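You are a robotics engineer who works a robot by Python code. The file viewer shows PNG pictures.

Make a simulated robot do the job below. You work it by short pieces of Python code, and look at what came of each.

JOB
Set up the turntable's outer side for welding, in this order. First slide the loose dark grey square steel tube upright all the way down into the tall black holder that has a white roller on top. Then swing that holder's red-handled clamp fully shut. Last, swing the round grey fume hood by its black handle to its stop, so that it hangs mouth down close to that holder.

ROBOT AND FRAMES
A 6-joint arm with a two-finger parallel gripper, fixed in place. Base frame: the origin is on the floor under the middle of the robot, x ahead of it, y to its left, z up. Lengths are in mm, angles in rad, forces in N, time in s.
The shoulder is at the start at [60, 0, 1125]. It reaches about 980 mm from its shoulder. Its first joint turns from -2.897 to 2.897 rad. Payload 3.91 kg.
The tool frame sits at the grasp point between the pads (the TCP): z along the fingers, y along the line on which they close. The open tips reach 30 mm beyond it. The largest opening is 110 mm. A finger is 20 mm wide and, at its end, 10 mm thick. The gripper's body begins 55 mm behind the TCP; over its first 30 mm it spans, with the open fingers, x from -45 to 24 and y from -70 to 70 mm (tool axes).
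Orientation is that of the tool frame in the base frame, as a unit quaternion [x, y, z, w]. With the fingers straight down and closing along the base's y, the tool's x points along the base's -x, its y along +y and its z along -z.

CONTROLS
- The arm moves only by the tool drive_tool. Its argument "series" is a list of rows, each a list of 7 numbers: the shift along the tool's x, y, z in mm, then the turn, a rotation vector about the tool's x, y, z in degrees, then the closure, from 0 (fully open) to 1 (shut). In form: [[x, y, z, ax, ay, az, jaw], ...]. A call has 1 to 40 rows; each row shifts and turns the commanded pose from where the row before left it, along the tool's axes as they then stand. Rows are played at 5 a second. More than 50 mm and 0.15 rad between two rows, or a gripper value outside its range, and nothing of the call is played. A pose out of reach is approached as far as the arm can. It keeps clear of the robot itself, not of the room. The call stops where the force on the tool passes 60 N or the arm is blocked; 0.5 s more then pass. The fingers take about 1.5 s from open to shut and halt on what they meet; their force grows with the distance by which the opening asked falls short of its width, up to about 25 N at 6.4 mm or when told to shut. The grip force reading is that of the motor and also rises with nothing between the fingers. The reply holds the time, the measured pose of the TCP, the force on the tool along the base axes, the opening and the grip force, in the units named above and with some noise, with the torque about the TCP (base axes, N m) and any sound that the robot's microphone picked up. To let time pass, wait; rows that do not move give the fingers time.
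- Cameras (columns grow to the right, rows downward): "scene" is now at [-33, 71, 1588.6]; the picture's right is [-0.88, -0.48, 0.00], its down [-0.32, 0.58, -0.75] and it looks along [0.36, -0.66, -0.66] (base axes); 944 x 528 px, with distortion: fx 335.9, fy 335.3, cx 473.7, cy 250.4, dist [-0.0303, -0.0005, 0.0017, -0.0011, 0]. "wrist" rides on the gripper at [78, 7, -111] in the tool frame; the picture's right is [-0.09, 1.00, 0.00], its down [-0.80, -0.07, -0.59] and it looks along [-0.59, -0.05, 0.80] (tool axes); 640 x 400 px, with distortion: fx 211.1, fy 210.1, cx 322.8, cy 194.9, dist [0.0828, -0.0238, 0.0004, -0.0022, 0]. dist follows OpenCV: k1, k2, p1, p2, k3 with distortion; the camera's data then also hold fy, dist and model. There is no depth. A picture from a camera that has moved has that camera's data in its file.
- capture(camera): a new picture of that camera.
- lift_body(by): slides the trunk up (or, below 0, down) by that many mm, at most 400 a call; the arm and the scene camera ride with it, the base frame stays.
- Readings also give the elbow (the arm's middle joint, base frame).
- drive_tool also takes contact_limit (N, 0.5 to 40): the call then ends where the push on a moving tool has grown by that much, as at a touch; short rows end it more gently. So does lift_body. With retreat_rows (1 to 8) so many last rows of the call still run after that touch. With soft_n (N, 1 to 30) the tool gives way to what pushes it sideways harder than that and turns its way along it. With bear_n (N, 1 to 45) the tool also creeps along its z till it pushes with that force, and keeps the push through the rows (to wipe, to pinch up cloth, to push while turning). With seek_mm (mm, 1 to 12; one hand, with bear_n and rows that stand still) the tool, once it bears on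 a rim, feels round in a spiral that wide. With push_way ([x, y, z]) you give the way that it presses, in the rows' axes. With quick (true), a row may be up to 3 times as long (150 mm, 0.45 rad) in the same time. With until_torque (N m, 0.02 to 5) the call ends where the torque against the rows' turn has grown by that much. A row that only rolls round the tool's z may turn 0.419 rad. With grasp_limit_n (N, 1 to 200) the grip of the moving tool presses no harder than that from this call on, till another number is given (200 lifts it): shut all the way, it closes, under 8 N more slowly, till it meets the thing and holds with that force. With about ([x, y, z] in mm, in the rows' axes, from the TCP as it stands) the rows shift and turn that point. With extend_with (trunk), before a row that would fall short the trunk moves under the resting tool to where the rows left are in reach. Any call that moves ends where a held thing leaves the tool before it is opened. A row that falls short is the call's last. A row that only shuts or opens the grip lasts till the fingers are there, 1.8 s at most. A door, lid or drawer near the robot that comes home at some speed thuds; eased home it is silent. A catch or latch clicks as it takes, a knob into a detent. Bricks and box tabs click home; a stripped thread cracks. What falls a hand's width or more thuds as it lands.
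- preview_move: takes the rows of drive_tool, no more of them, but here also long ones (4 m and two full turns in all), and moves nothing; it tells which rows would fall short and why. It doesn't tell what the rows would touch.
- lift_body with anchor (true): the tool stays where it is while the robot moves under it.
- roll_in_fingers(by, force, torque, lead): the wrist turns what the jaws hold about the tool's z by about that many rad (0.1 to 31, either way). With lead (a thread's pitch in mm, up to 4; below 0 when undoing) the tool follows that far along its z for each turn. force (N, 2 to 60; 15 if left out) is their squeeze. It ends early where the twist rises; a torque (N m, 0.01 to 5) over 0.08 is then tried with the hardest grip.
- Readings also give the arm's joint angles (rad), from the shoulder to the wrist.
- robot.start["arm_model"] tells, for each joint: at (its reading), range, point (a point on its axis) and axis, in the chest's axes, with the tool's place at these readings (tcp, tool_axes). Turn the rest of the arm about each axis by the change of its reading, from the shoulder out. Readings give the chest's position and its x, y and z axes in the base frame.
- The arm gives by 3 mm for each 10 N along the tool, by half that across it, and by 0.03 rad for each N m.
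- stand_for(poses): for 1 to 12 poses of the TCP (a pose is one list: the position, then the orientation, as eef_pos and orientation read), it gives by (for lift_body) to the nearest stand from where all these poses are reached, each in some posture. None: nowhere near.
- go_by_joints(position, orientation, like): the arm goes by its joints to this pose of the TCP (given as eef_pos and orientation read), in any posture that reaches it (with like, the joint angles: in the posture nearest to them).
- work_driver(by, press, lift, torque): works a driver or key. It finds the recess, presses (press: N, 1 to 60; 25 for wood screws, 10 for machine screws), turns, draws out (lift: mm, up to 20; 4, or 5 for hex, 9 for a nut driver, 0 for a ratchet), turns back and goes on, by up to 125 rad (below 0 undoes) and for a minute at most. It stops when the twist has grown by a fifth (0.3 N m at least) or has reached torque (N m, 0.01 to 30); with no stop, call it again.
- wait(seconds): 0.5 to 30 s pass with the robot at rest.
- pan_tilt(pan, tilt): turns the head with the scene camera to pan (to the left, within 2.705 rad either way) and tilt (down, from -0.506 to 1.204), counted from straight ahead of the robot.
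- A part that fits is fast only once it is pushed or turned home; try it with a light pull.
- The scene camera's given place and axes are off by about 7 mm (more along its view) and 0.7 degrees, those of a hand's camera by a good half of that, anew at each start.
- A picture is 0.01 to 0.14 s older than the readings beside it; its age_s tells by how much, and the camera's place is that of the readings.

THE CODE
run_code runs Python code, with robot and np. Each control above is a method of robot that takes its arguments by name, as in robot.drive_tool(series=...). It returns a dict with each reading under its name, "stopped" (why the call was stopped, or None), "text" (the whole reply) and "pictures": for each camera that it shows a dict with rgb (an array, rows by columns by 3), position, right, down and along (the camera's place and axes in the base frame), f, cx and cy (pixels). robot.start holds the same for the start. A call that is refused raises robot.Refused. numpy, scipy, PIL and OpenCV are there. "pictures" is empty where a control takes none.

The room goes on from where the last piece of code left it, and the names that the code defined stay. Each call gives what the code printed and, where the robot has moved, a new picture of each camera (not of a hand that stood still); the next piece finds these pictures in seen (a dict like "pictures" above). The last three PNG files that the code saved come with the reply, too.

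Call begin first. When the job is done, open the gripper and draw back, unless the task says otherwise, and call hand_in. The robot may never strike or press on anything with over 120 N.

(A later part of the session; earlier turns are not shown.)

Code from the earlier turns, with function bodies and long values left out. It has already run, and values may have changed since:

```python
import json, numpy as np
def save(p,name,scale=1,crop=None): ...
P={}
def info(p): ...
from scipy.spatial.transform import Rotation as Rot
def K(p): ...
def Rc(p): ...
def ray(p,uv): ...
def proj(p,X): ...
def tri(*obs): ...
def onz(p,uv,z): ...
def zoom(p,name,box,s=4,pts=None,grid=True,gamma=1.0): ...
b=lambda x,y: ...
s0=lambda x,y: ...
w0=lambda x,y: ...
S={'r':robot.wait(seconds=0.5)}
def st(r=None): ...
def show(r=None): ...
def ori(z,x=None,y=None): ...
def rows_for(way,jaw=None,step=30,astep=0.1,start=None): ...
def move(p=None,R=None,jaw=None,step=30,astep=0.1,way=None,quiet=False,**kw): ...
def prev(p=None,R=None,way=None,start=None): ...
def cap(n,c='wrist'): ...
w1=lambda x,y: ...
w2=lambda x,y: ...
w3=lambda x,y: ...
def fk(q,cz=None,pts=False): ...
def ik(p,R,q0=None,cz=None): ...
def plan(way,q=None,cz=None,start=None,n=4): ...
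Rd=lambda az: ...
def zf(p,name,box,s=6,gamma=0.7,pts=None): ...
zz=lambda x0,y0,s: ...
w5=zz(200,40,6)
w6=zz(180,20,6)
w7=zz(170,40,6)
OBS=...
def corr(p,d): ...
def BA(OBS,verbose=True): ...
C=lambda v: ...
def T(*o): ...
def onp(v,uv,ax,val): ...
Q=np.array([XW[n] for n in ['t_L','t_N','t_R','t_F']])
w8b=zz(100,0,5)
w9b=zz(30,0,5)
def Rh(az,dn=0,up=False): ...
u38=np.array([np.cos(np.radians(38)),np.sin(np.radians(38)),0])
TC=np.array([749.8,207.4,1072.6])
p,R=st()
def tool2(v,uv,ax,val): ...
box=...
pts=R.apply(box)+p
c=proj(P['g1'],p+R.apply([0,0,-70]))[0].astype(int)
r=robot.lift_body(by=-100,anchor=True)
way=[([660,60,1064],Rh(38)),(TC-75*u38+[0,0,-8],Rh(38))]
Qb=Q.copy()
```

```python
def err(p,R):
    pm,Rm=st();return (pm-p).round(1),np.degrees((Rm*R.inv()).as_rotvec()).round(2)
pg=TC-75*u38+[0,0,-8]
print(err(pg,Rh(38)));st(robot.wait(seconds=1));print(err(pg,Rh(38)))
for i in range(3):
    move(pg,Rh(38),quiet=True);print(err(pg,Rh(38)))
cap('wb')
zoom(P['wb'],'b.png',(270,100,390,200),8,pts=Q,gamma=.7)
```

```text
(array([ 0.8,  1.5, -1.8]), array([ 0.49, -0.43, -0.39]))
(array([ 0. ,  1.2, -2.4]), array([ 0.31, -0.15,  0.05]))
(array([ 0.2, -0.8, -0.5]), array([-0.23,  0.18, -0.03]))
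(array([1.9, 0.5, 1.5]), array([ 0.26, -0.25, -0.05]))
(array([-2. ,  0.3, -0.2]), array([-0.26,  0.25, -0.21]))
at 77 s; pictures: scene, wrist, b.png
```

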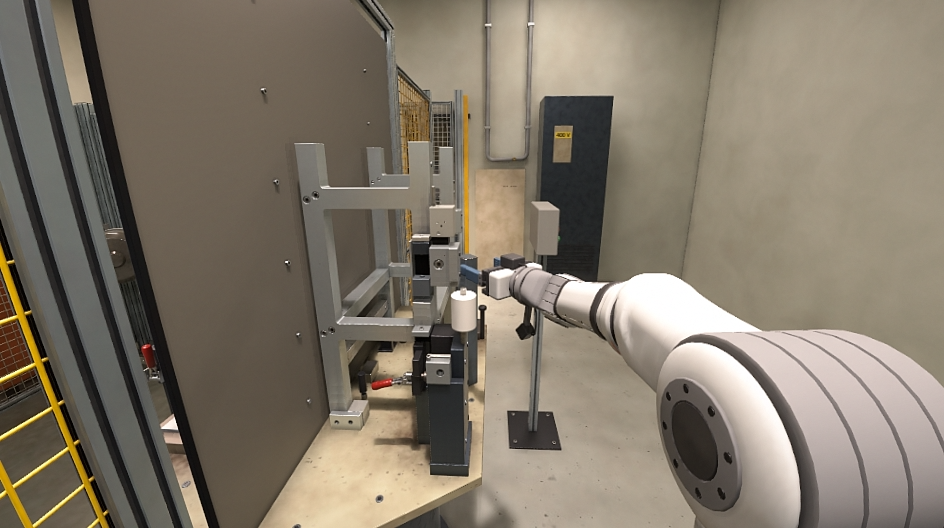

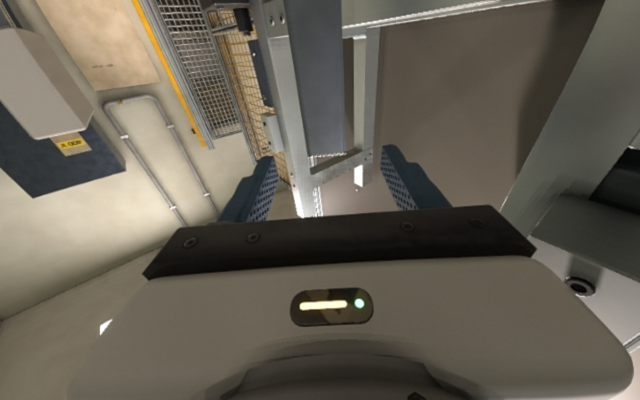

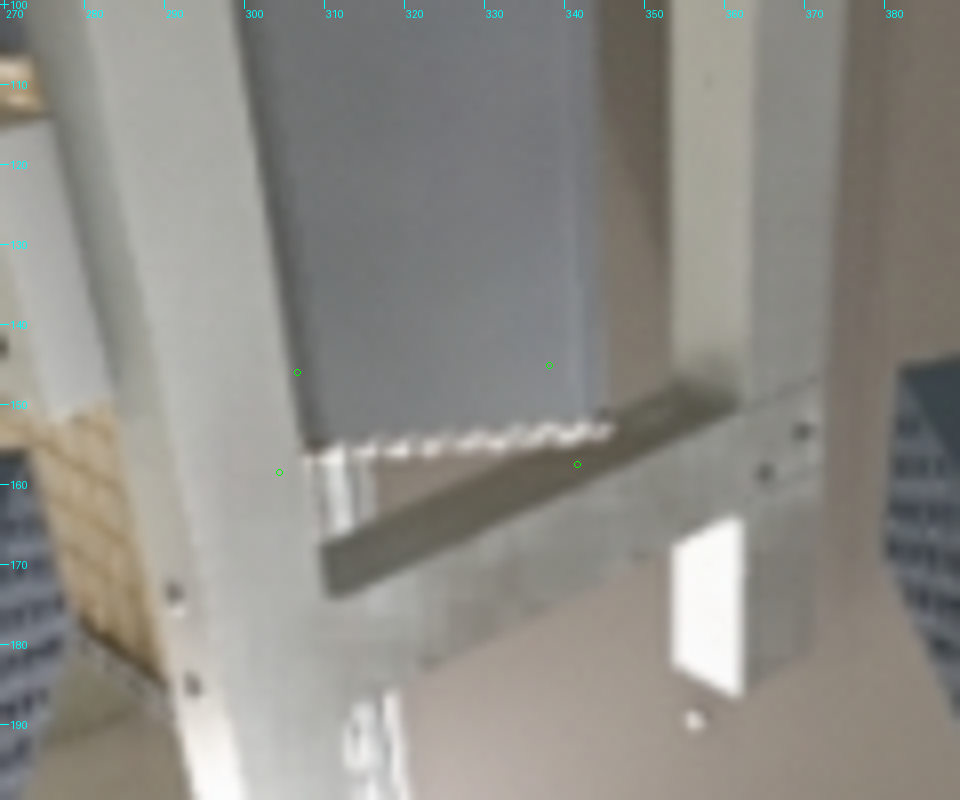

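```python
wa=zz(280,10,5);wb=zz(270,100,8)
OBS['t_N']+=[('wa',wa(413,922)),('wb',wb(302,460))]
OBS['t_L']+=[('wa',wa(522,915)),('wb',wb(613,428))]
OBS['fscrew']+=[('wa',wa(737,577))]
OBS['b_N']=[('wa',wa(346,80)),('w2',w2(864,310)),('w0',w0(115,578))]
OBS['b_L']=[('wa',wa(433,67)),('w2',w2(818,322)),('w0',w0(143,555)),('w1',w1(831,628))]
OBS['rollpin']+=[('w8',w8b(467,548)),('w9',w9b(229,636))]
DW,XW=BA(OBS,False)
for n in ['t_L','t_N','t_R','t_F','b_N','b_L','fscrew','pl_l','pl_r','blk_l','blk_r','side_i','rollpin']: print(n,XW[n].round(1),[(v,(proj(C(v),XW[n])[0]-uv).round(1).tolist()) for v,uv in OBS[n]])
Q=np.array([XW[n] for n in ['t_L','t_N','t_R','t_F']]);print(Q.mean(0))
for i in range(4):
    e=Q[(i+1)%4]-Q[i];print(np.linalg.norm(e).round(1),np.degrees(np.arctan2(e[1],e[0])).round(1))
p,R=st()
for uv in [(251,157.5),(258,179),(405.5,143.5),(402.5,166)]: print(uv,tool2('wb',uv,2,30))
print(R.inv().apply(Q-p).round(1))
```

```text
d [-4.1873e+00  4.7196e+00  1.6467e+00  5.5000e-03 -4.0000e-04  1.0500e-02] sd [0.3362 0.5337 0.4751 0.0013 0.0009 0.0012]
t_L [ 726.8  210.7 1072.9] [('w8', [-0.0, -0.2]), ('w9', [0.1, 0.1]), ('w1', [0.0, -0.0]), ('wa', [0.6, -1.2]), ('wb', [-0.2, 0.1])]
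t_N [ 747.8  183.3 1073. ] [('w8', [0.4, 0.1]), ('w9', [-0.7, -0.6]), ('w1', [0.5, 0.4]), ('wa', [1.9, -0.9]), ('wb', [0.0, -0.1])]
t_R [ 772.4  203.9 1072.9] [('w8', [1.0, -0.3]), ('w9', [-0.1, -0.1]), ('w1', [-0.9, 0.8])]
t_F [ 752.7  229.  1074.7] [('w8', [-0.2, 0.1]), ('w9', [0.2, -0.6]), ('w1', [0.0, 0.3])]
b_N [748.2 185.6 749.9] [('wa', [0.1, -0.1]), ('w2', [0.0, -0.7]), ('w0', [-0.3, -0.2])]
b_L [729.8 209.4 749.6] [('wa', [-1.2, 0.2]), ('w2', [-0.1, 0.4]), ('w0', [0.2, -0.1]), ('w1', [-0.3, -0.1])]
fscrew [665.1 257.4 971.5] [('w8', [0.1, -0.2]), ('w9', [-0.1, 0.1]), ('w1', [0.3, 0.4]), ('wa', [0.4, 0.0])]
pl_l [500.1 216.5 983.4] [('w5', [-0.2, -0.2]), ('w6', [0.8, 0.2]), ('w3', [-0.1, 0.1]), ('w2', [0.3, 0.1])]
pl_r [500.8 253.3 982.4] [('w5', [-0.6, -0.3]), ('w6', [-0.0, 0.1]), ('w3', [-0.8, -0.4]), ('w2', [0.0, -0.5])]
blk_l [539.4 218.4 992.4] [('w5', [-0.2, -0.1]), ('w6', [0.2, 0.0])]
blk_r [541.8 255.3 991. ] [('w5', [-0.7, 0.0]), ('w6', [0.2, 0.3]), ('w3', [-0.2, -0.3]), ('w2', [-0.7, 0.6]), ('w1', [0.4, 0.7])]
side_i [501.5 216.2 990.1] [('w5', [-0.4, 0.0]), ('w6', [0.0, -0.1]), ('w2', [-0.3, -0.4])]
rollpin [ 522.8  196.5 1085.4] [('w1', [-0.3, 0.4]), ('w2', [0.6, 0.2]), ('w0', [0.4, 0.2]), ('w3', [-0.2, -0.4]), ('w8', [-0.1, -0.0]), ('w9', [0.1, -0.1])]
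[ 749.92439774  206.75874591 1073.36791151]
34.5 -52.6
32.1 39.9
32.0 128.2
31.8 -144.7
(251, 157.5) [  8.7 -56.3  30. ]
(258, 179) [ -9.9 -56.5  30. ]
(405.5, 143.5) [ 8.4 55.  30. ]
(402.5, 166) [-9.6 55.3 30. ]
[[ -8.9  15.5  60.2]
 [ -9.  -19.   60. ]
 [ -9.  -17.8  92.1]
 [-10.9  14.2  91.9]]
at 77 s; pictures: none, as the robot has not moved
```

```python
TC=np.array([749.9,206.7,1073.0])
def fine(p,R,n=2,g=0.6,tol=0.7,atol=0.2,**kw):
    for i in range(n):
        pm,Rm=st();e,a=err(p,R)
        if np.abs(e).max()<tol and np.abs(a).max()<atol: break
        p1=pm+g*(np.array(p)-pm);R1=Rot.from_rotvec(-g*np.radians(a))*Rm
        r=move(p1,R1,quiet=True,**kw)
        if r['stopped']: print(r['stopped']);break
    print('err',err(p,R))
pg=TC-10*u38+[0,0,-9.5]
move(pg,Rh(38),step=10,contact_limit=4)
fine(pg,Rh(38))
cap('wc');zoom(P['wc'],'a.png',(220,60,440,240),5,pts=Q,gamma=.7)
```

```text
{'stopped': None, 'eef_pos': [741.8, 197.2, 1062.5], 'orientation': [-0.23, 0.667, 0.232, 0.67], 'wrist_force': [-0.6, 0.7, 0.0], 'ft_torque': [0.02, 0.01, 0.0], 'opening': 77.1, 'grasp_force': 0.1, 'joint angles': [-0.136, 0.314, 0.0, 1.546, 2.037, 0.597, -2.112], 'elbow': [218.6, 22.3, 1130.5]} 763.2
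  >> ["joints allow a turn about the tool's z of: [5.061, -0.873]"]
err (array([-0.2,  0.6, -0.5]), array([-0.18, -0.23, -0.13]))
at 81 s; pictures: scene, wrist, a.png
```

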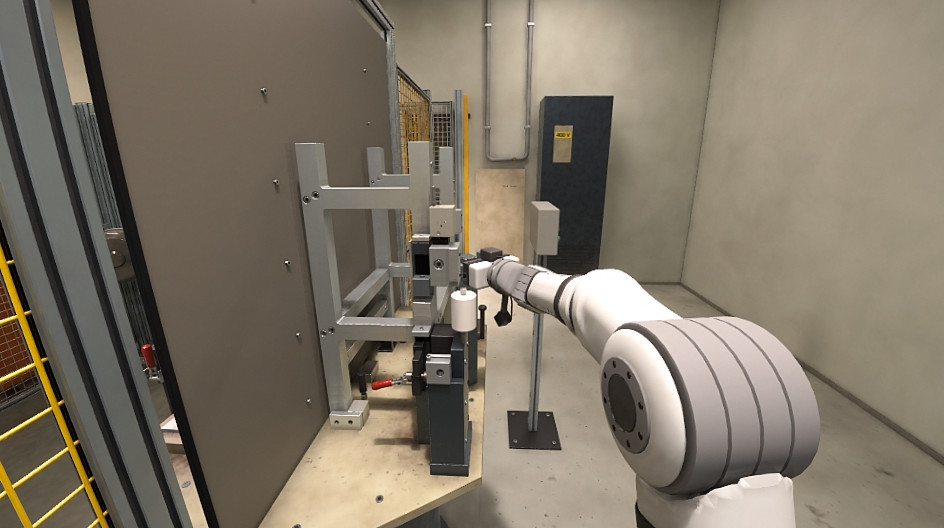

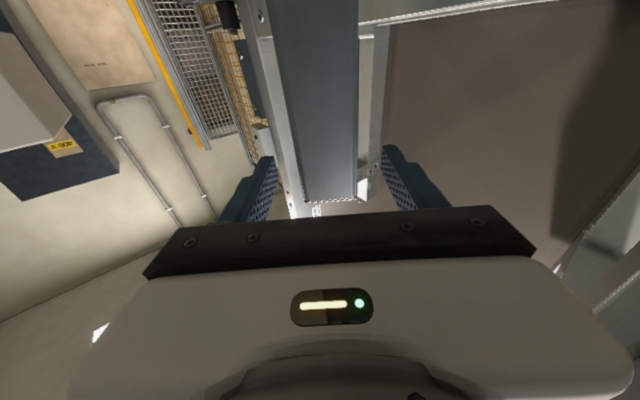

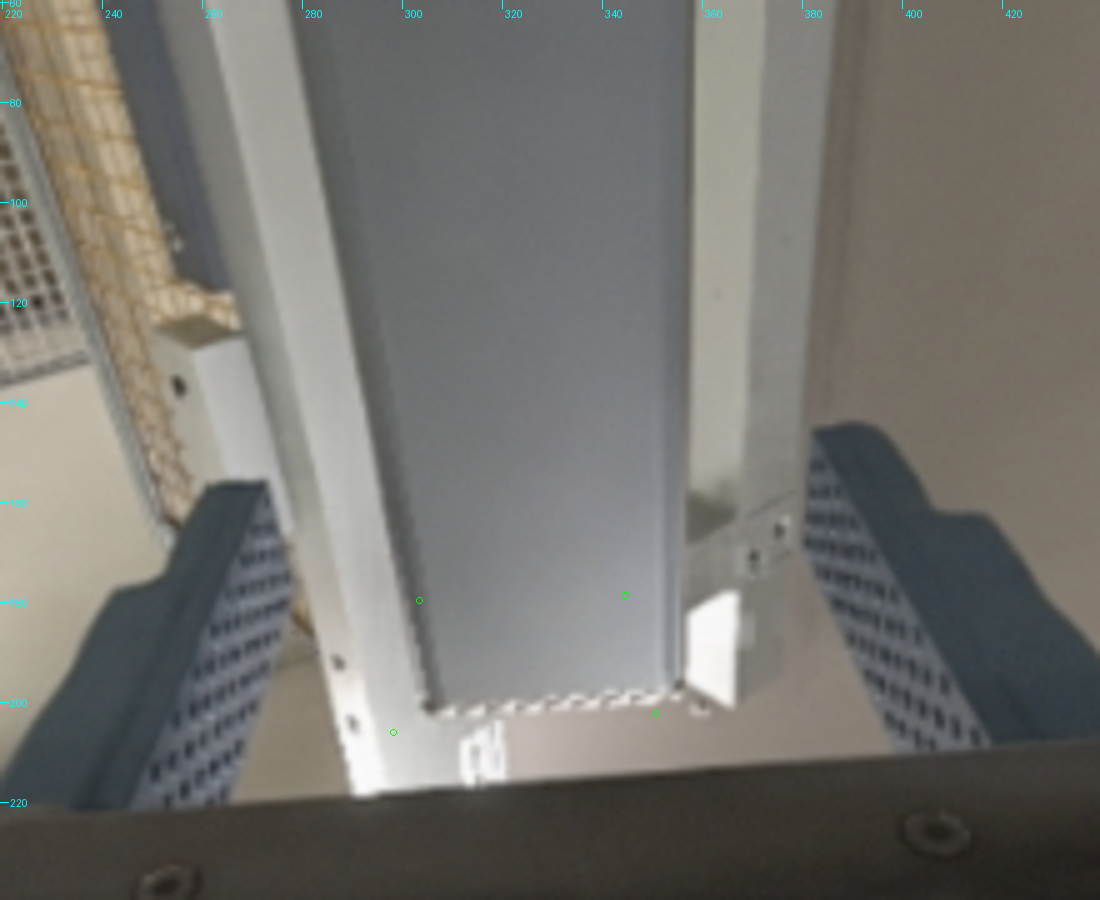

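```python
p,R=st()
print(proj(C('wc'),Q).round(1))
for uv in [(304.3,202),(356.5,197.5)]: print(tool2('wc',uv,2,-6.5))
for uv in [(277,60),(358,60)]: print(tool2('wc',uv,2,-6.5))
```

```text
[[357.9 195.6]
 [304.4 200.3]
 [308.4 174.6]
 [350.1 173.3]]
[-11.1 -18.   -6.5]
[-10.9  15.8  -6.5]
[ 65.9 -17.7  -6.5]
[62.7 16.4 -6.5]
at 81 s; pictures: none, as the robot has not moved
```

```python
F0=np.array(robot.wait(seconds=1)['wrist_force']);print(F0)
r=robot.drive_tool(series=[[0,-0.8,0,0,0,0,0.55],[0,0,0,0,0,0,0.62]]);st(r);show()
r=robot.drive_tool(series=[[0,0,0,0,0,0,0.66],[0,0,0,0,0,0,0.70],[0,0,0,0,0,0,0.74],[0,0,0,0,0,0,1],[0,0,0,0,0,0,1],[0,0,0,0,0,0,1]]);st(r);show()
S['jaw']=1.0
cap('wd');pG,RG=st()
move(pG+[0,0,15],None,step=5)
st(robot.wait(seconds=1));show()
cap('we');cap('s3','scene')
zoom(P['wd'],'a.png',(240,0,420,220),4,gamma=.7);zoom(P['we'],'b.png',(240,0,420,220),4,gamma=.7)
```

```text
[0.5 0.1 0.5]
{'stopped': None, 'eef_pos': [741.5, 199.3, 1064.5], 'orientation': [-0.229, 0.669, 0.23, 0.668], 'wrist_force': [0.1, -0.1, 0.5], 'ft_torque': [-0.01, 0.01, 0.02], 'opening': 42.4, 'grasp_force': 0.1, 'joint angles': [-0.14, 0.314, 0.0, 1.539, 2.021, 0.586, -2.096], 'elbow': [217.9, 22.0, 1130.7]} 763.2
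  >> ["joints allow a turn about the tool's z of: [5.061, -0.873]"]
{'stopped': None, 'eef_pos': [741.4, 199.8, 1064.2], 'orientation': [-0.229, 0.669, 0.23, 0.668], 'wrist_force': [-0.2, 1.0, 0.0], 'ft_torque': [-0.08, 0.05, -0.01], 'opening': 34.9, 'grasp_force': 24.8, 'joint angles': [-0.141, 0.312, 0.0, 1.541, 2.021, 0.586, -2.096], 'elbow': [214.7, 22.4, 1130.8]} 763.2
  >> ['mean force: [-0.15, 0.2, 0.04]', "joints allow a turn about the tool's z of: [5.061, -0.873]"]
{'stopped': None, 'eef_pos': [742.3, 200.4, 1079.4], 'orientation': [-0.23, 0.671, 0.23, 0.666], 'wrist_force': [0.1, 0.2, -8.2], 'ft_torque': [-0.06, 0.01, 0.03], 'opening': 34.9, 'grasp_force': 25.5, 'joint angles': [-0.14, 0.307, 0.0, 1.501, 1.951, 0.567, -2.014], 'elbow': [214.3, 22.1, 1131.4]} 763.2
  >> ["joints allow a turn about the tool's z of: [5.061, -0.873]"]
{'stopped': None, 'eef_pos': [742.3, 200.6, 1079.3], 'orientation': [-0.23, 0.671, 0.231, 0.666], 'wrist_force': [0.4, -0.3, -7.6], 'ft_torque': [-0.09, 0.07, -0.04], 'opening': 34.9, 'grasp_force': 25.1, 'joint angles': [-0.14, 0.307, 0.0, 1.503, 1.953, 0.569, -2.016], 'elbow': [214.3, 22.1, 1131.4]} 763.2
  >> ['mean force: [0.08, -0.07, -8.43]']
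at 88 s; pictures: scene, wrist, a.png, b.png
```

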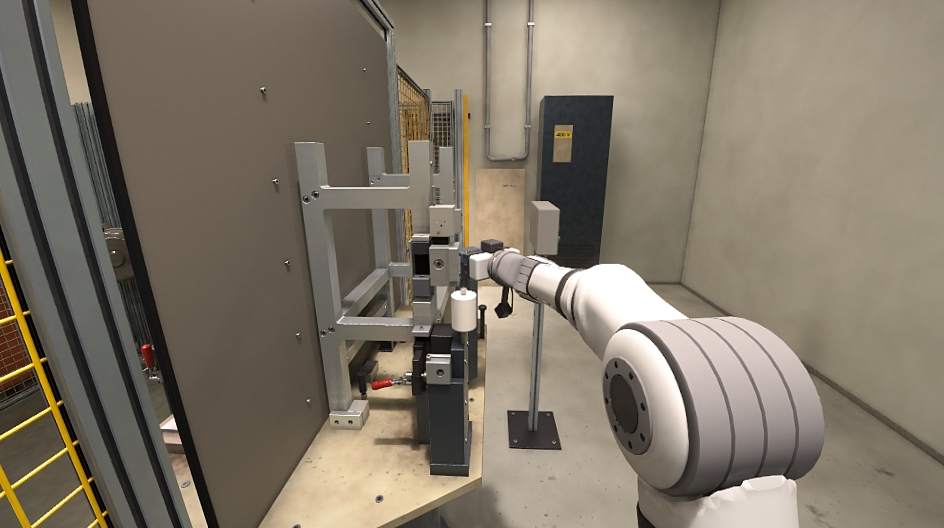

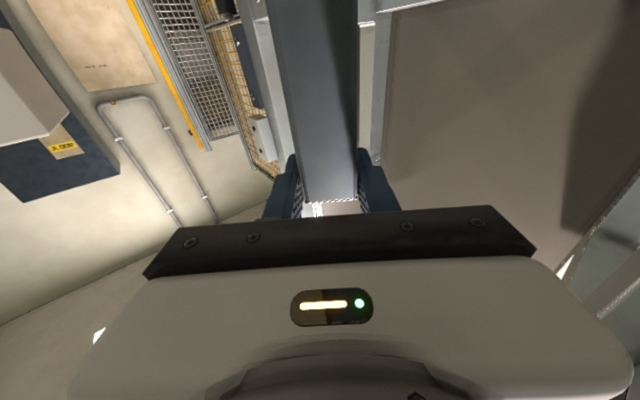

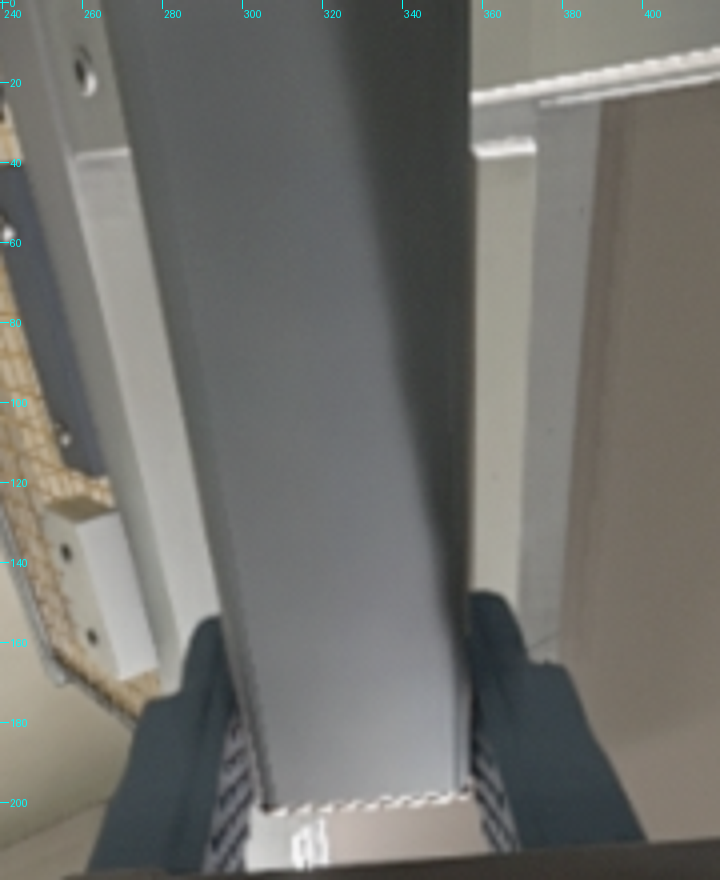

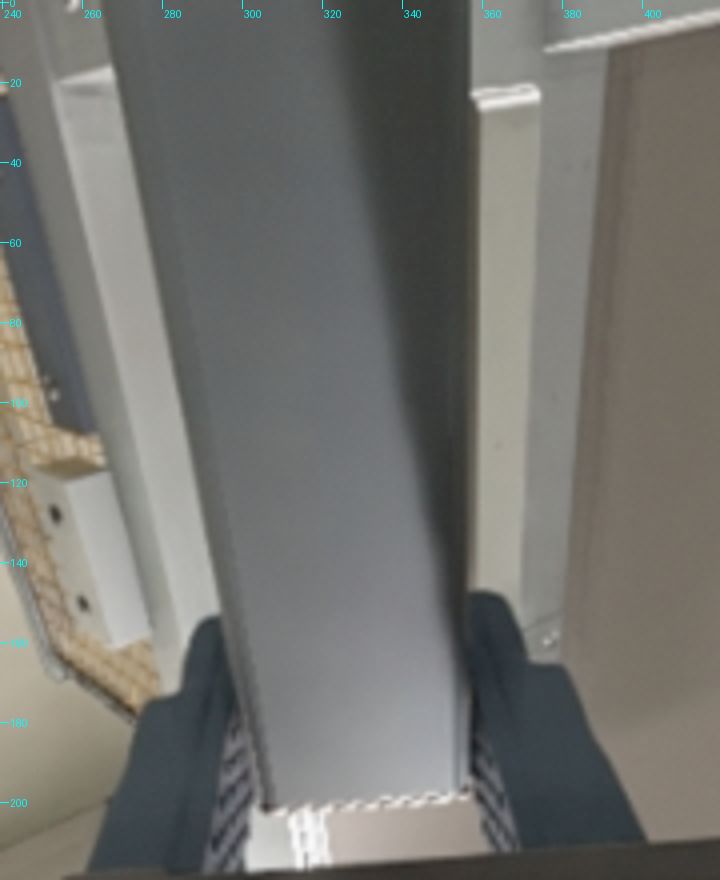

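```python
S['tubeT']=dict(bot=RG.inv().apply(np.array([749.9,206.7,750])-pG),ax=RG.inv().apply([0,0,1]))
print(S['tubeT'])
way=[([715,100,1090],Rh(38)),([680,60,1325],Rh(38)),([470,80,1325],Rh(0)),([440,237,1325],Rh(0)),([510,237,1325],Rh(0)),([510,237,1085],Rh(0))]
plan(way,n=10);prev(way=way)
```

```text
{'bot': array([314.1901552 ,  -0.34063431,  11.22186911]), 'ax': array([-9.99997998e-01,  1.79757108e-03, -8.78768043e-04])}
[ 715.  100. 1090.] q [ 0.053  0.226  1.595  1.847  0.751 -1.941] err 0.0 elbow [ 186.   -7. 1145.] wrist [ 554.  -26. 1090.]
[ 680.   60. 1325.] q [ 0.143  0.264  0.887  1.198  0.887 -1.017] err 0.0 elbow [ 199.  -20. 1140.] wrist [ 519.  -66. 1325.]
[ 470.   80. 1325.] q [-0.372 -0.367  1.55  -0.802  0.531  0.728] err 0.0 elbow [ -41.  -39. 1150.] wrist [ 265.   80. 1325.]
[ 440.  237. 1325.] q [-0.935 -0.194  1.417 -1.324  0.979  1.147] err 0.0 elbow [  36.  -32. 1163.] wrist [ 235.  237. 1325.]
[ 510.  237. 1325.] q [-0.769 -0.082  1.31  -1.237  0.827  1.097] err 0.0 elbow [  64.    3. 1165.] wrist [ 305.  237. 1325.]
[ 510.  237. 1085.] q [-0.769 -0.15   2.038 -1.883  0.819  2.012] err 0.0 elbow [  44.  -16. 1165.] wrist [ 305.  237. 1085.]
every row is in reach
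at 88 s; pictures: scene, wrist
```

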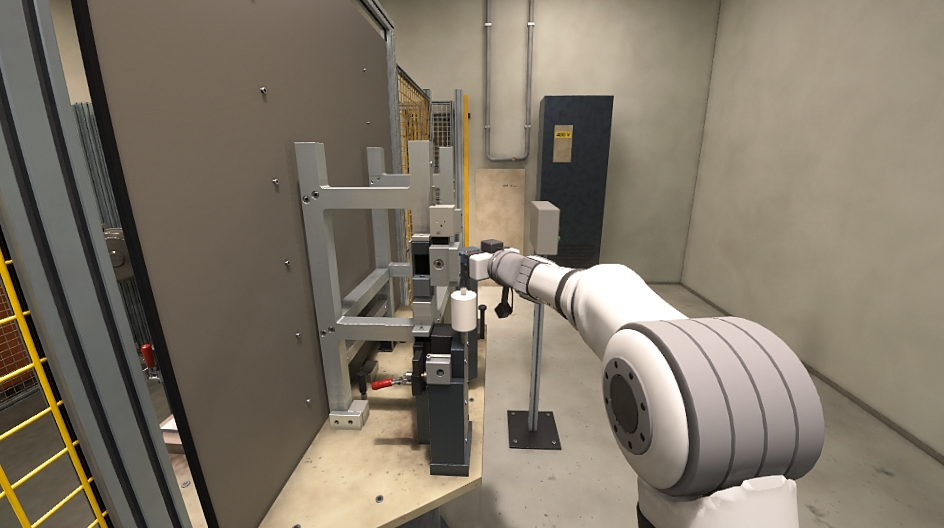

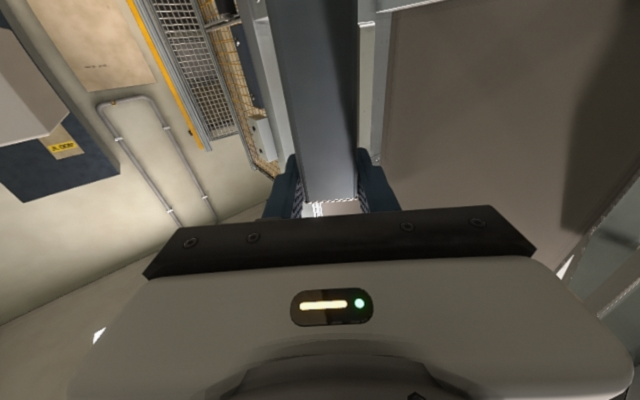

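```python
move(way=way[:2],step=12)
move(way=way[2:3],step=8,astep=0.025)
cap('s4','scene')
move(way=way[3:4],step=10)
st(robot.wait(seconds=1));show()
cap('wf');cap('s5','scene')
def tubepts():
    p,R=st();c=S['tubeT']['bot']
    return R.apply([[x,c[1]+y,c[2]+z] for x in(c[0],-10) for y in(-17.5,17.5) for z in(-17.5,17.5)])+p
slot=np.array([XW[n] for n in['pl_l','pl_r','blk_l','blk_r','side_i','side_o','al_tl','al_tr','al_bl','al_br','rollpin']])
zoom(P['s5'],'a.png',(360,100,540,420),3,pts=np.r_[tubepts(),slot],gamma=.7)
```

```text
{'stopped': None, 'eef_pos': [676.9, 57.3, 1323.8], 'orientation': [-0.229, 0.667, 0.23, 0.67], 'wrist_force': [-0.8, -0.1, -7.9], 'ft_torque': [-0.09, 0.07, 0.03], 'opening': 34.9, 'grasp_force': 24.6, 'joint angles': [0.148, 0.251, 0.0, 0.909, 1.216, 0.885, -1.037], 'elbow': [193.1, -20.4, 1139.3]} 763.2
  >> ["joints allow a turn about the tool's z of: [4.014, -1.92]"]
{'stopped': None, 'eef_pos': [470.6, 81.5, 1327.1], 'orientation': [-0.001, 0.705, 0.002, 0.709], 'wrist_force': [-0.6, 0.6, -7.8], 'ft_torque': [0.02, 0.1, 0.02], 'opening': 34.9, 'grasp_force': 24.5, 'joint angles': [-0.37, -0.365, 0.0, 1.543, -0.791, 0.525, 0.719], 'elbow': [-37.8, -39.3, 1149.8]} 763.2
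  >> ["joints allow a turn about the tool's z of: [2.269, -3.665]"]
{'stopped': None, 'eef_pos': [441.4, 234.7, 1325.3], 'orientation': [0.001, 0.71, -0.003, 0.705], 'wrist_force': [-0.1, -0.8, -7.8], 'ft_torque': [0.02, 0.04, -0.01], 'opening': 34.9, 'grasp_force': 24.8, 'joint angles': [-0.93, -0.192, 0.0, 1.41, -1.316, 0.983, 1.138], 'elbow': [36.8, -31.5, 1162.1]} 763.2
  >> ["joints allow a turn about the tool's z of: [1.745, -4.014]"]
{'stopped': None, 'eef_pos': [441.2, 234.4, 1325.4], 'orientation': [0.001, 0.708, -0.002, 0.706], 'wrist_force': [-0.4, 0.1, -8.1], 'ft_torque': [-0.01, 0.08, 0.0], 'opening': 34.9, 'grasp_force': 24.8, 'joint angles': [-0.929, -0.194, 0.0, 1.41, -1.316, 0.981, 1.136], 'elbow': [36.8, -31.5, 1162.1]} 763.2
  >> ['mean force: [-0.07, 0.05, -8.17]']
at 105 s; pictures: scene, wrist, a.png
```

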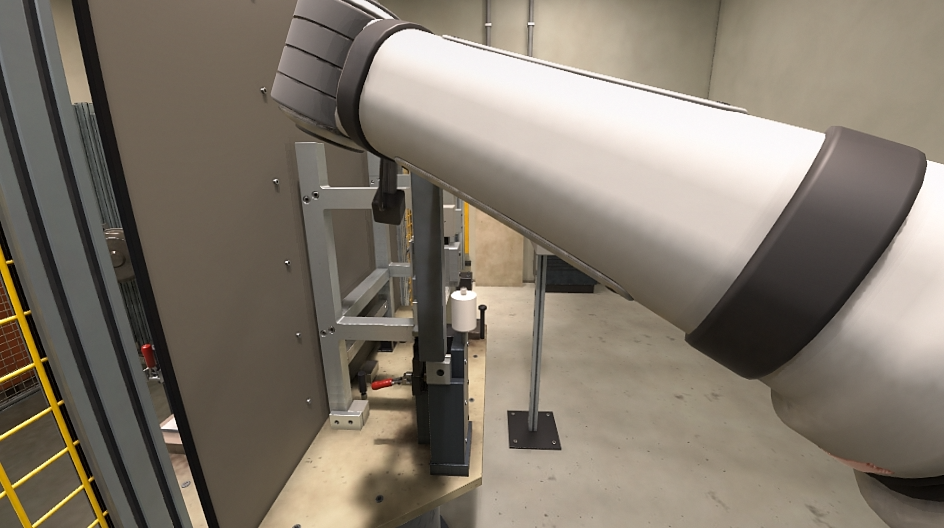

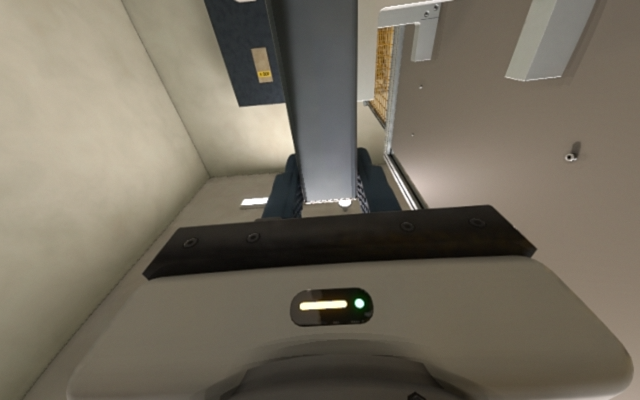

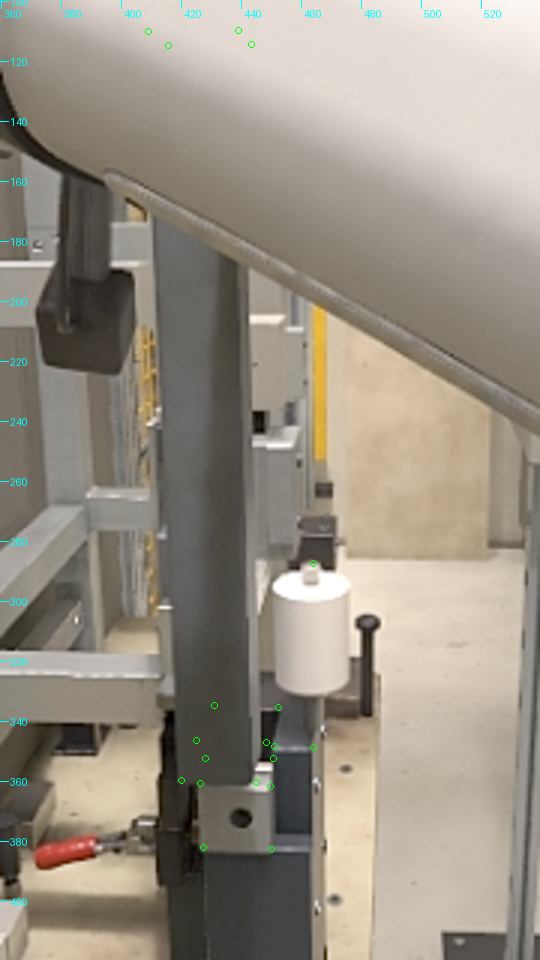

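```python
print(onp('w3',w3(627,555),2,1004),onp('w3',w3(512,478),2,1004), onp('w3',w3(525,662),2,970),onp('w3',w3(580,553),2,970))
print(T(('w5',w5(577,592)),('w6',w6(527,842)),('w3',w3(627,555))))
print(T(('w5',w5(610,329)),('w6',w6(536,588)),('w7',w7(578,853))))
def foot():
    p,R=st();return (p+R.apply(S['tubeT']['bot'])).round(1),np.degrees(R.apply(S['tubeT']['ax'])[:2]).round(2)
Rin=Rh(0)
def tcp_for(f,R=Rin): return np.array(f)-R.apply(S['tubeT']['bot'])
tg=tcp_for([520.3,236.5,1003]);print(tg)
move(tg+[-25,0,4],Rin,step=8)
move(tg,Rin,step=5,contact_limit=3)
st(robot.wait(seconds=.5))
fine(tg,Rin,n=3,atol=0.15);print(foot())
cap('s6','scene')
zoom(P['s6'],'a.png',(400,280,490,400),8,pts=np.r_[tubepts(),slot],gamma=.6)
```

```text
[ 532.2  255.8 1004. ] [ 534.9  284.4 1004. ] [505.9 267.2 970. ] [534.2 268.2 970. ]
(array([ 533.1,  257.1, 1002.9]), [[-0.6, -0.6], [-0.5, 0.3], [-0.5, -0.8]])
(array([505.9, 269.4, 965.8]), [[-0.6, 0.0], [0.1, -0.5], [0.6, 0.4]])
[ 509.07813089  236.84063431 1317.1901552 ]
{'stopped': None, 'eef_pos': [484.6, 237.9, 1321.3], 'orientation': [-0.002, 0.709, 0.001, 0.706], 'wrist_force': [0.2, 0.2, -8.1], 'ft_torque': [0.0, 0.1, 0.02], 'opening': 34.9, 'grasp_force': 25.1, 'joint angles': [-0.824, -0.131, 0.0, 1.361, -1.264, 0.874, 1.117], 'elbow': [49.6, -7.9, 1163.1]} 763.2
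  >> ["joints allow a turn about the tool's z of: [1.745, -4.014]"]
{'stopped': None, 'eef_pos': [508.9, 236.9, 1317.2], 'orientation': [0.002, 0.707, -0.003, 0.708], 'wrist_force': [-1.2, -0.5, -8.8], 'ft_torque': [-0.02, 0.1, 0.02], 'opening': 34.9, 'grasp_force': 25.1, 'joint angles': [-0.773, -0.093, 0.0, 1.34, -1.262, 0.829, 1.127], 'elbow': [61.6, 2.7, 1163.1]} 763.2
  >> ["joints allow a turn about the tool's z of: [1.745, -4.014]"]
err (array([-0.3,  1.4,  0. ]), array([-0.08,  0.  , -0.41]))
(array([ 520. ,  237.3, 1003. ]), array([-0.05,  0.18]))
at 111 s; pictures: scene, wrist, a.png
```

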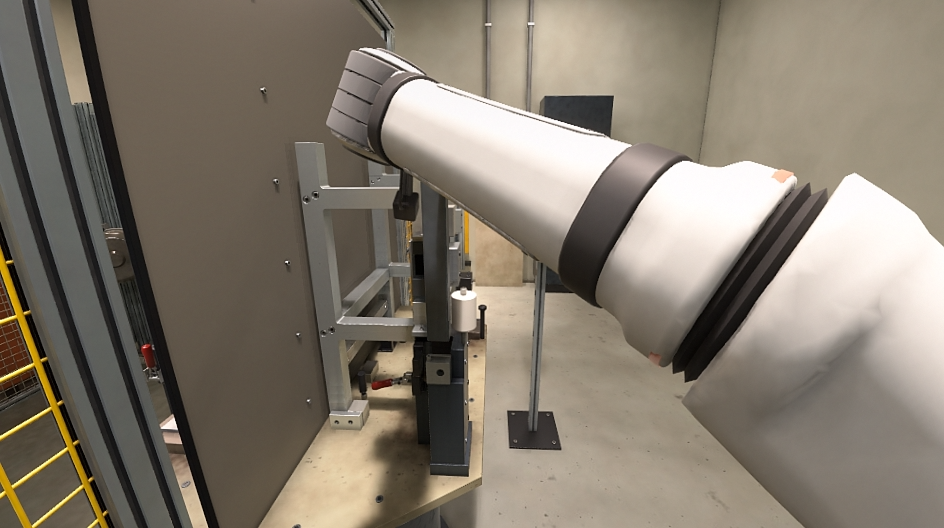

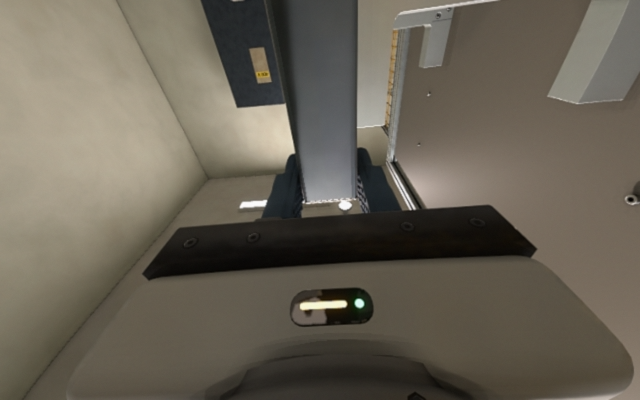

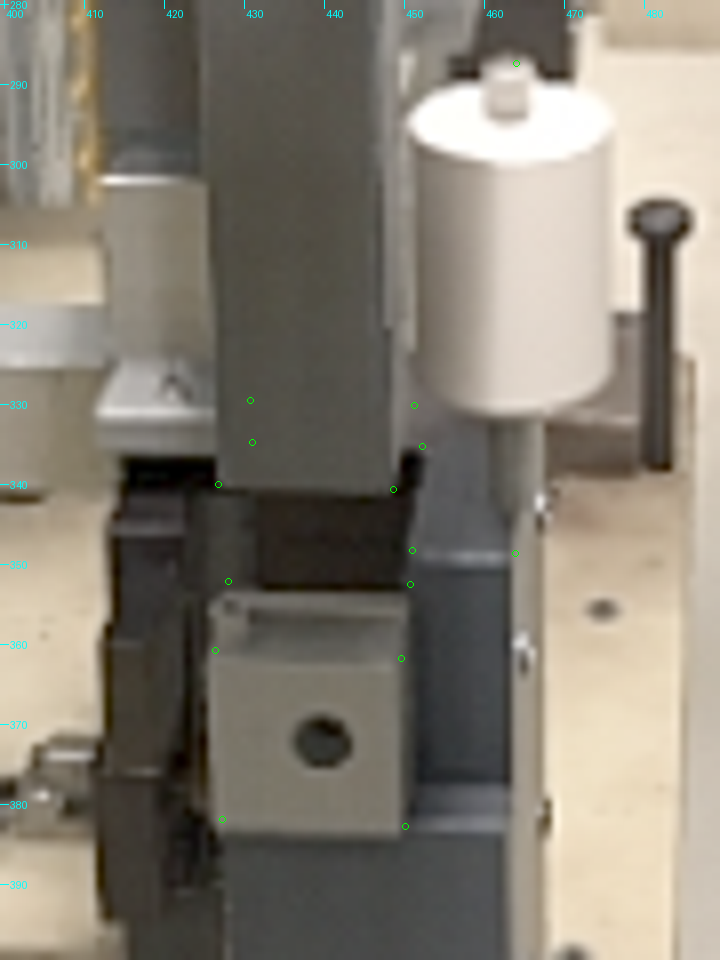

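```python
p,R=st()
move(p+[0,-0.5,-35],None,step=3,contact_limit=3);print(foot())
st(robot.wait(seconds=.5));show();print(foot())
cap('s7','scene')
zoom(P['s7'],'a.png',(400,280,490,400),8,pts=np.r_[tubepts(),slot],gamma=.6)
```

```text
{'stopped': None, 'eef_pos': [508.1, 237.6, 1282.3], 'orientation': [0.003, 0.706, -0.003, 0.708], 'wrist_force': [-0.3, 0.8, -7.7], 'ft_torque': [-0.05, 0.1, -0.02], 'opening': 34.9, 'grasp_force': 25.7, 'joint angles': [-0.777, -0.124, 0.0, 1.473, -1.356, 0.805, 1.264], 'elbow': [52.8, -11.0, 1163.1]} 763.2
  >> ["joints allow a turn about the tool's z of: [1.745, -4.189]"]
(array([520.2, 237.2, 968.1]), array([-0.21,  0.1 ]))
{'stopped': None, 'eef_pos': [508.2, 237.5, 1282.5], 'orientation': [0.001, 0.707, -0.002, 0.707], 'wrist_force': [0.6, 0.3, -8.1], 'ft_torque': [-0.01, 0.1, 0.01], 'opening': 34.9, 'grasp_force': 25.1, 'joint angles': [-0.777, -0.124, 0.0, 1.473, -1.354, 0.806, 1.262], 'elbow': [52.8, -11.0, 1163.1]} 763.2
  >> ['mean force: [0.13, -0.16, -8.26]']
(array([519.4, 236.7, 968.3]), array([-0.05,  0.18]))
at 114 s; pictures: scene, wrist, a.png
```

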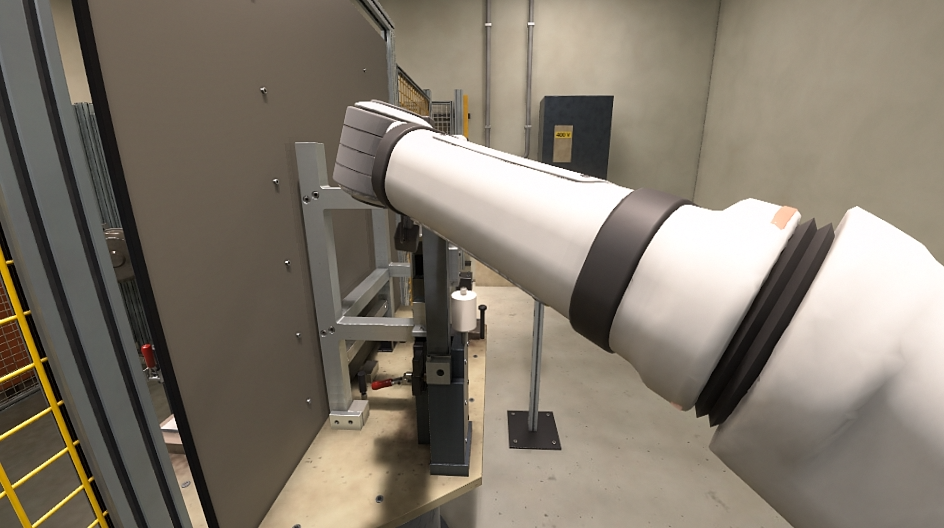

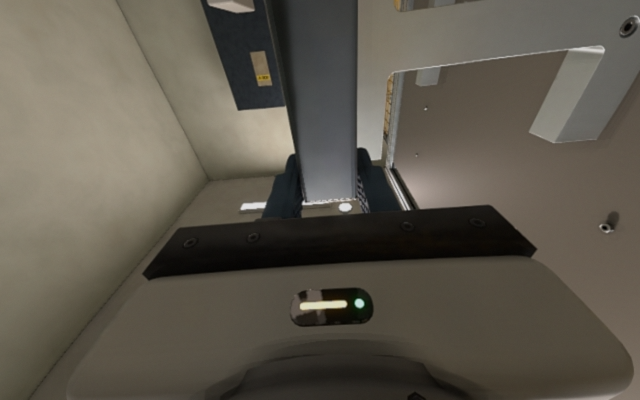

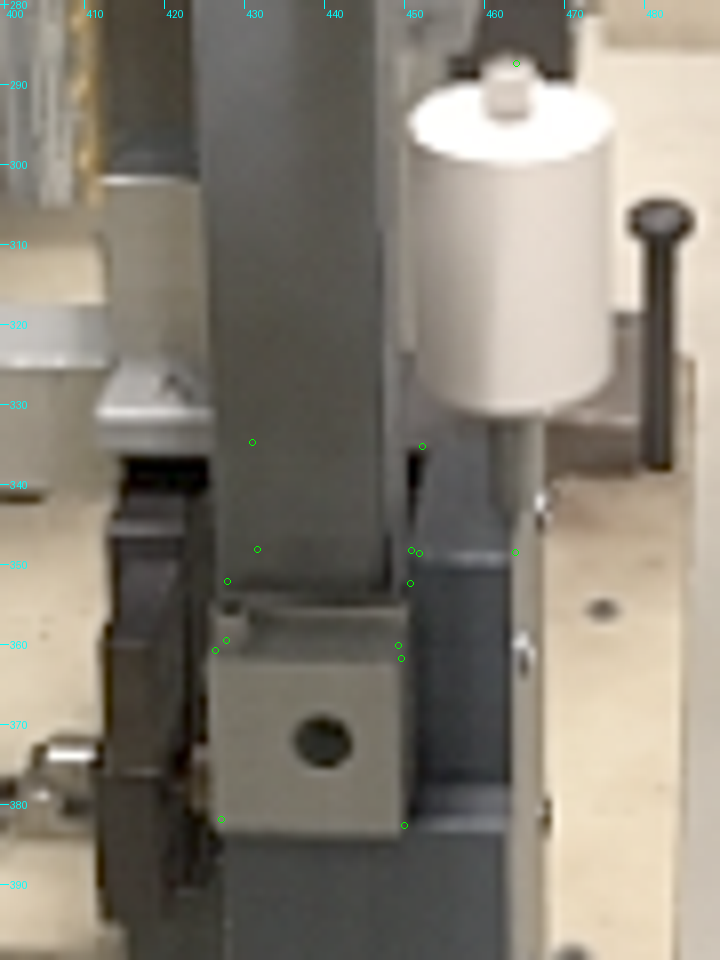

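```python
for z in [1220,1160,1110]:
    r=move([509.2,237,z],Rin,step=5,contact_limit=4);print(foot())
    if r['stopped']: break
cap('wg2');zoom(P['wg2'],'a.png',(180,0,460,220),4,gamma=.7)
```

```text
{'stopped': None, 'eef_pos': [511.2, 237.6, 1219.7], 'orientation': [-0.002, 0.708, 0.002, 0.707], 'wrist_force': [-0.1, -0.4, -8.4], 'ft_torque': [0.02, 0.09, -0.01], 'opening': 34.9, 'grasp_force': 25.2, 'joint angles': [-0.766, -0.161, 0.0, 1.684, -1.52, 0.764, 1.501], 'elbow': [40.1, -20.0, 1161.6]} 763.2
  >> ["joints allow a turn about the tool's z of: [1.396, -4.538]"]
(array([522. , 237.3, 905.5]), array([0.03, 0.1 ]))
{'stopped': None, 'eef_pos': [508.2, 236.5, 1160.4], 'orientation': [0.001, 0.705, -0.001, 0.709], 'wrist_force': [0.7, -0.1, -8.7], 'ft_torque': [0.0, 0.07, 0.0], 'opening': 34.9, 'grasp_force': 24.5, 'joint angles': [-0.775, -0.175, 0.0, 1.859, -1.693, 0.787, 1.738], 'elbow': [38.6, -21.9, 1163.3]} 763.2
  >> ["joints allow a turn about the tool's z of: [1.222, -4.712]"]
(array([521.2, 236.1, 846.3]), array([-0.37,  0.1 ]))
{'stopped': None, 'eef_pos': [510.4, 237.7, 1108.5], 'orientation': [0.002, 0.707, 0.0, 0.707], 'wrist_force': [0.5, 0.0, -8.6], 'ft_torque': [-0.04, 0.13, 0.05], 'opening': 34.9, 'grasp_force': 24.9, 'joint angles': [-0.775, -0.159, 0.0, 1.979, -1.817, 0.808, 1.923], 'elbow': [38.9, -17.3, 1163.9]} 763.2
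  >> ["joints allow a turn about the tool's z of: [1.047, -4.887]"]
(array([521.6, 238.2, 794.3]), array([-0.05, -0.06]))
at 123 s; pictures: scene, wrist, a.png
```

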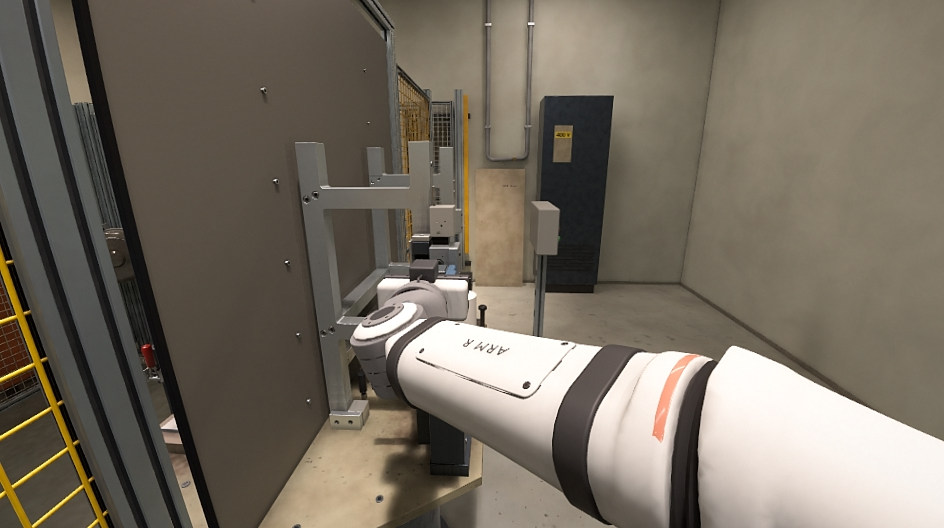

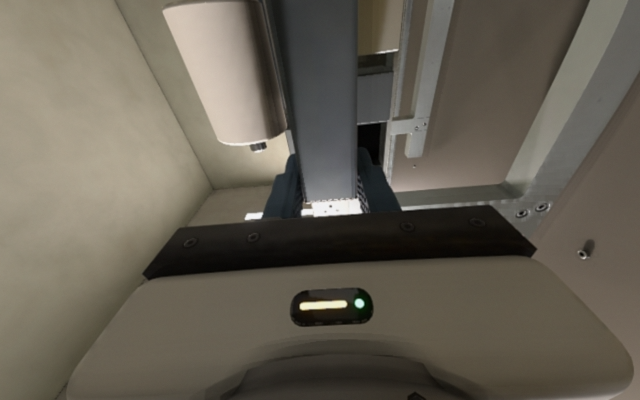

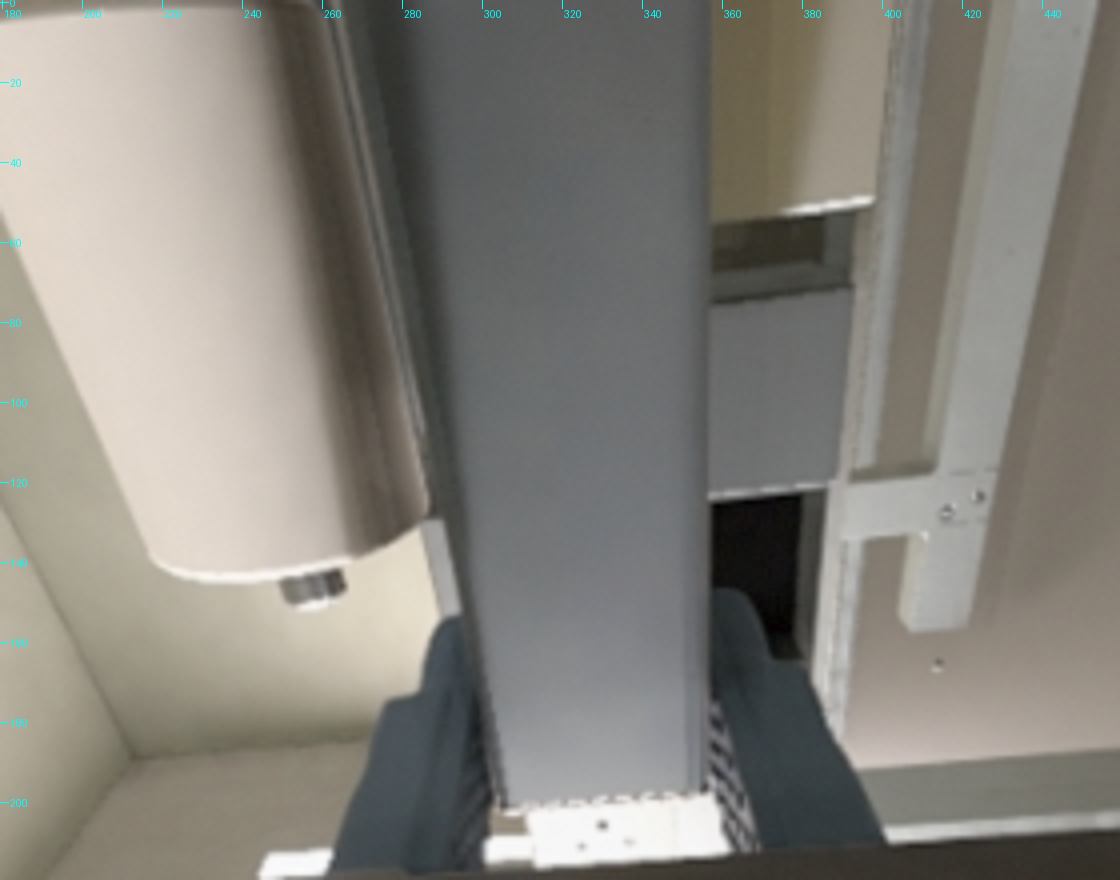

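```python
p,R=st()
r=move([509.5,237.5,1078],None,step=1.2,contact_limit=3);print(foot())
st(robot.wait(seconds=1));show();print(foot())
cap('wh');zoom(P['wh'],'a.png',(220,80,420,220),6,gamma=.7)
```

```text
{'stopped': "stopped in row 19: the force on the tool changed by as much as was asked; the commanded pose now lies on the row's line, as far along as the tool got", 'eef_pos': [509.2, 239.0, 1088.9], 'orientation': [0.002, 0.707, -0.001, 0.707], 'wrist_force': [0.5, -1.6, -7.2], 'ft_torque': [-0.06, 0.12, -0.04], 'opening': 34.9, 'grasp_force': 25.3, 'joint angles': [-0.777, -0.148, 0.0, 2.023, -1.866, 0.826, 1.991], 'elbow': [45.6, -12.7, 1164.6]} 763.1
  >> ["joints allow a turn about the tool's z of: [0.873, -4.887]", "stopped in row 19: the force on the tool changed by as much as was asked; the commanded pose now lies on the row's line, as far along as the tool got"]
(array([520.4, 239.1, 774.7]), array([-0.05,  0.02]))
{'stopped': None, 'eef_pos': [509.2, 239.1, 1088.9], 'orientation': [0.002, 0.707, -0.001, 0.707], 'wrist_force': [-0.1, -0.3, -8.6], 'ft_torque': [-0.06, 0.15, -0.04], 'opening': 34.9, 'grasp_force': 25.4, 'joint angles': [-0.777, -0.148, 0.0, 2.023, -1.866, 0.826, 1.991], 'elbow': [45.6, -12.7, 1164.6]} 763.2
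  >> ['mean force: [-0.33, -0.69, -7.71]']
(array([520.4, 239.2, 774.7]), array([-0.05,  0.02]))
at 128 s; pictures: scene, wrist, a.png
```

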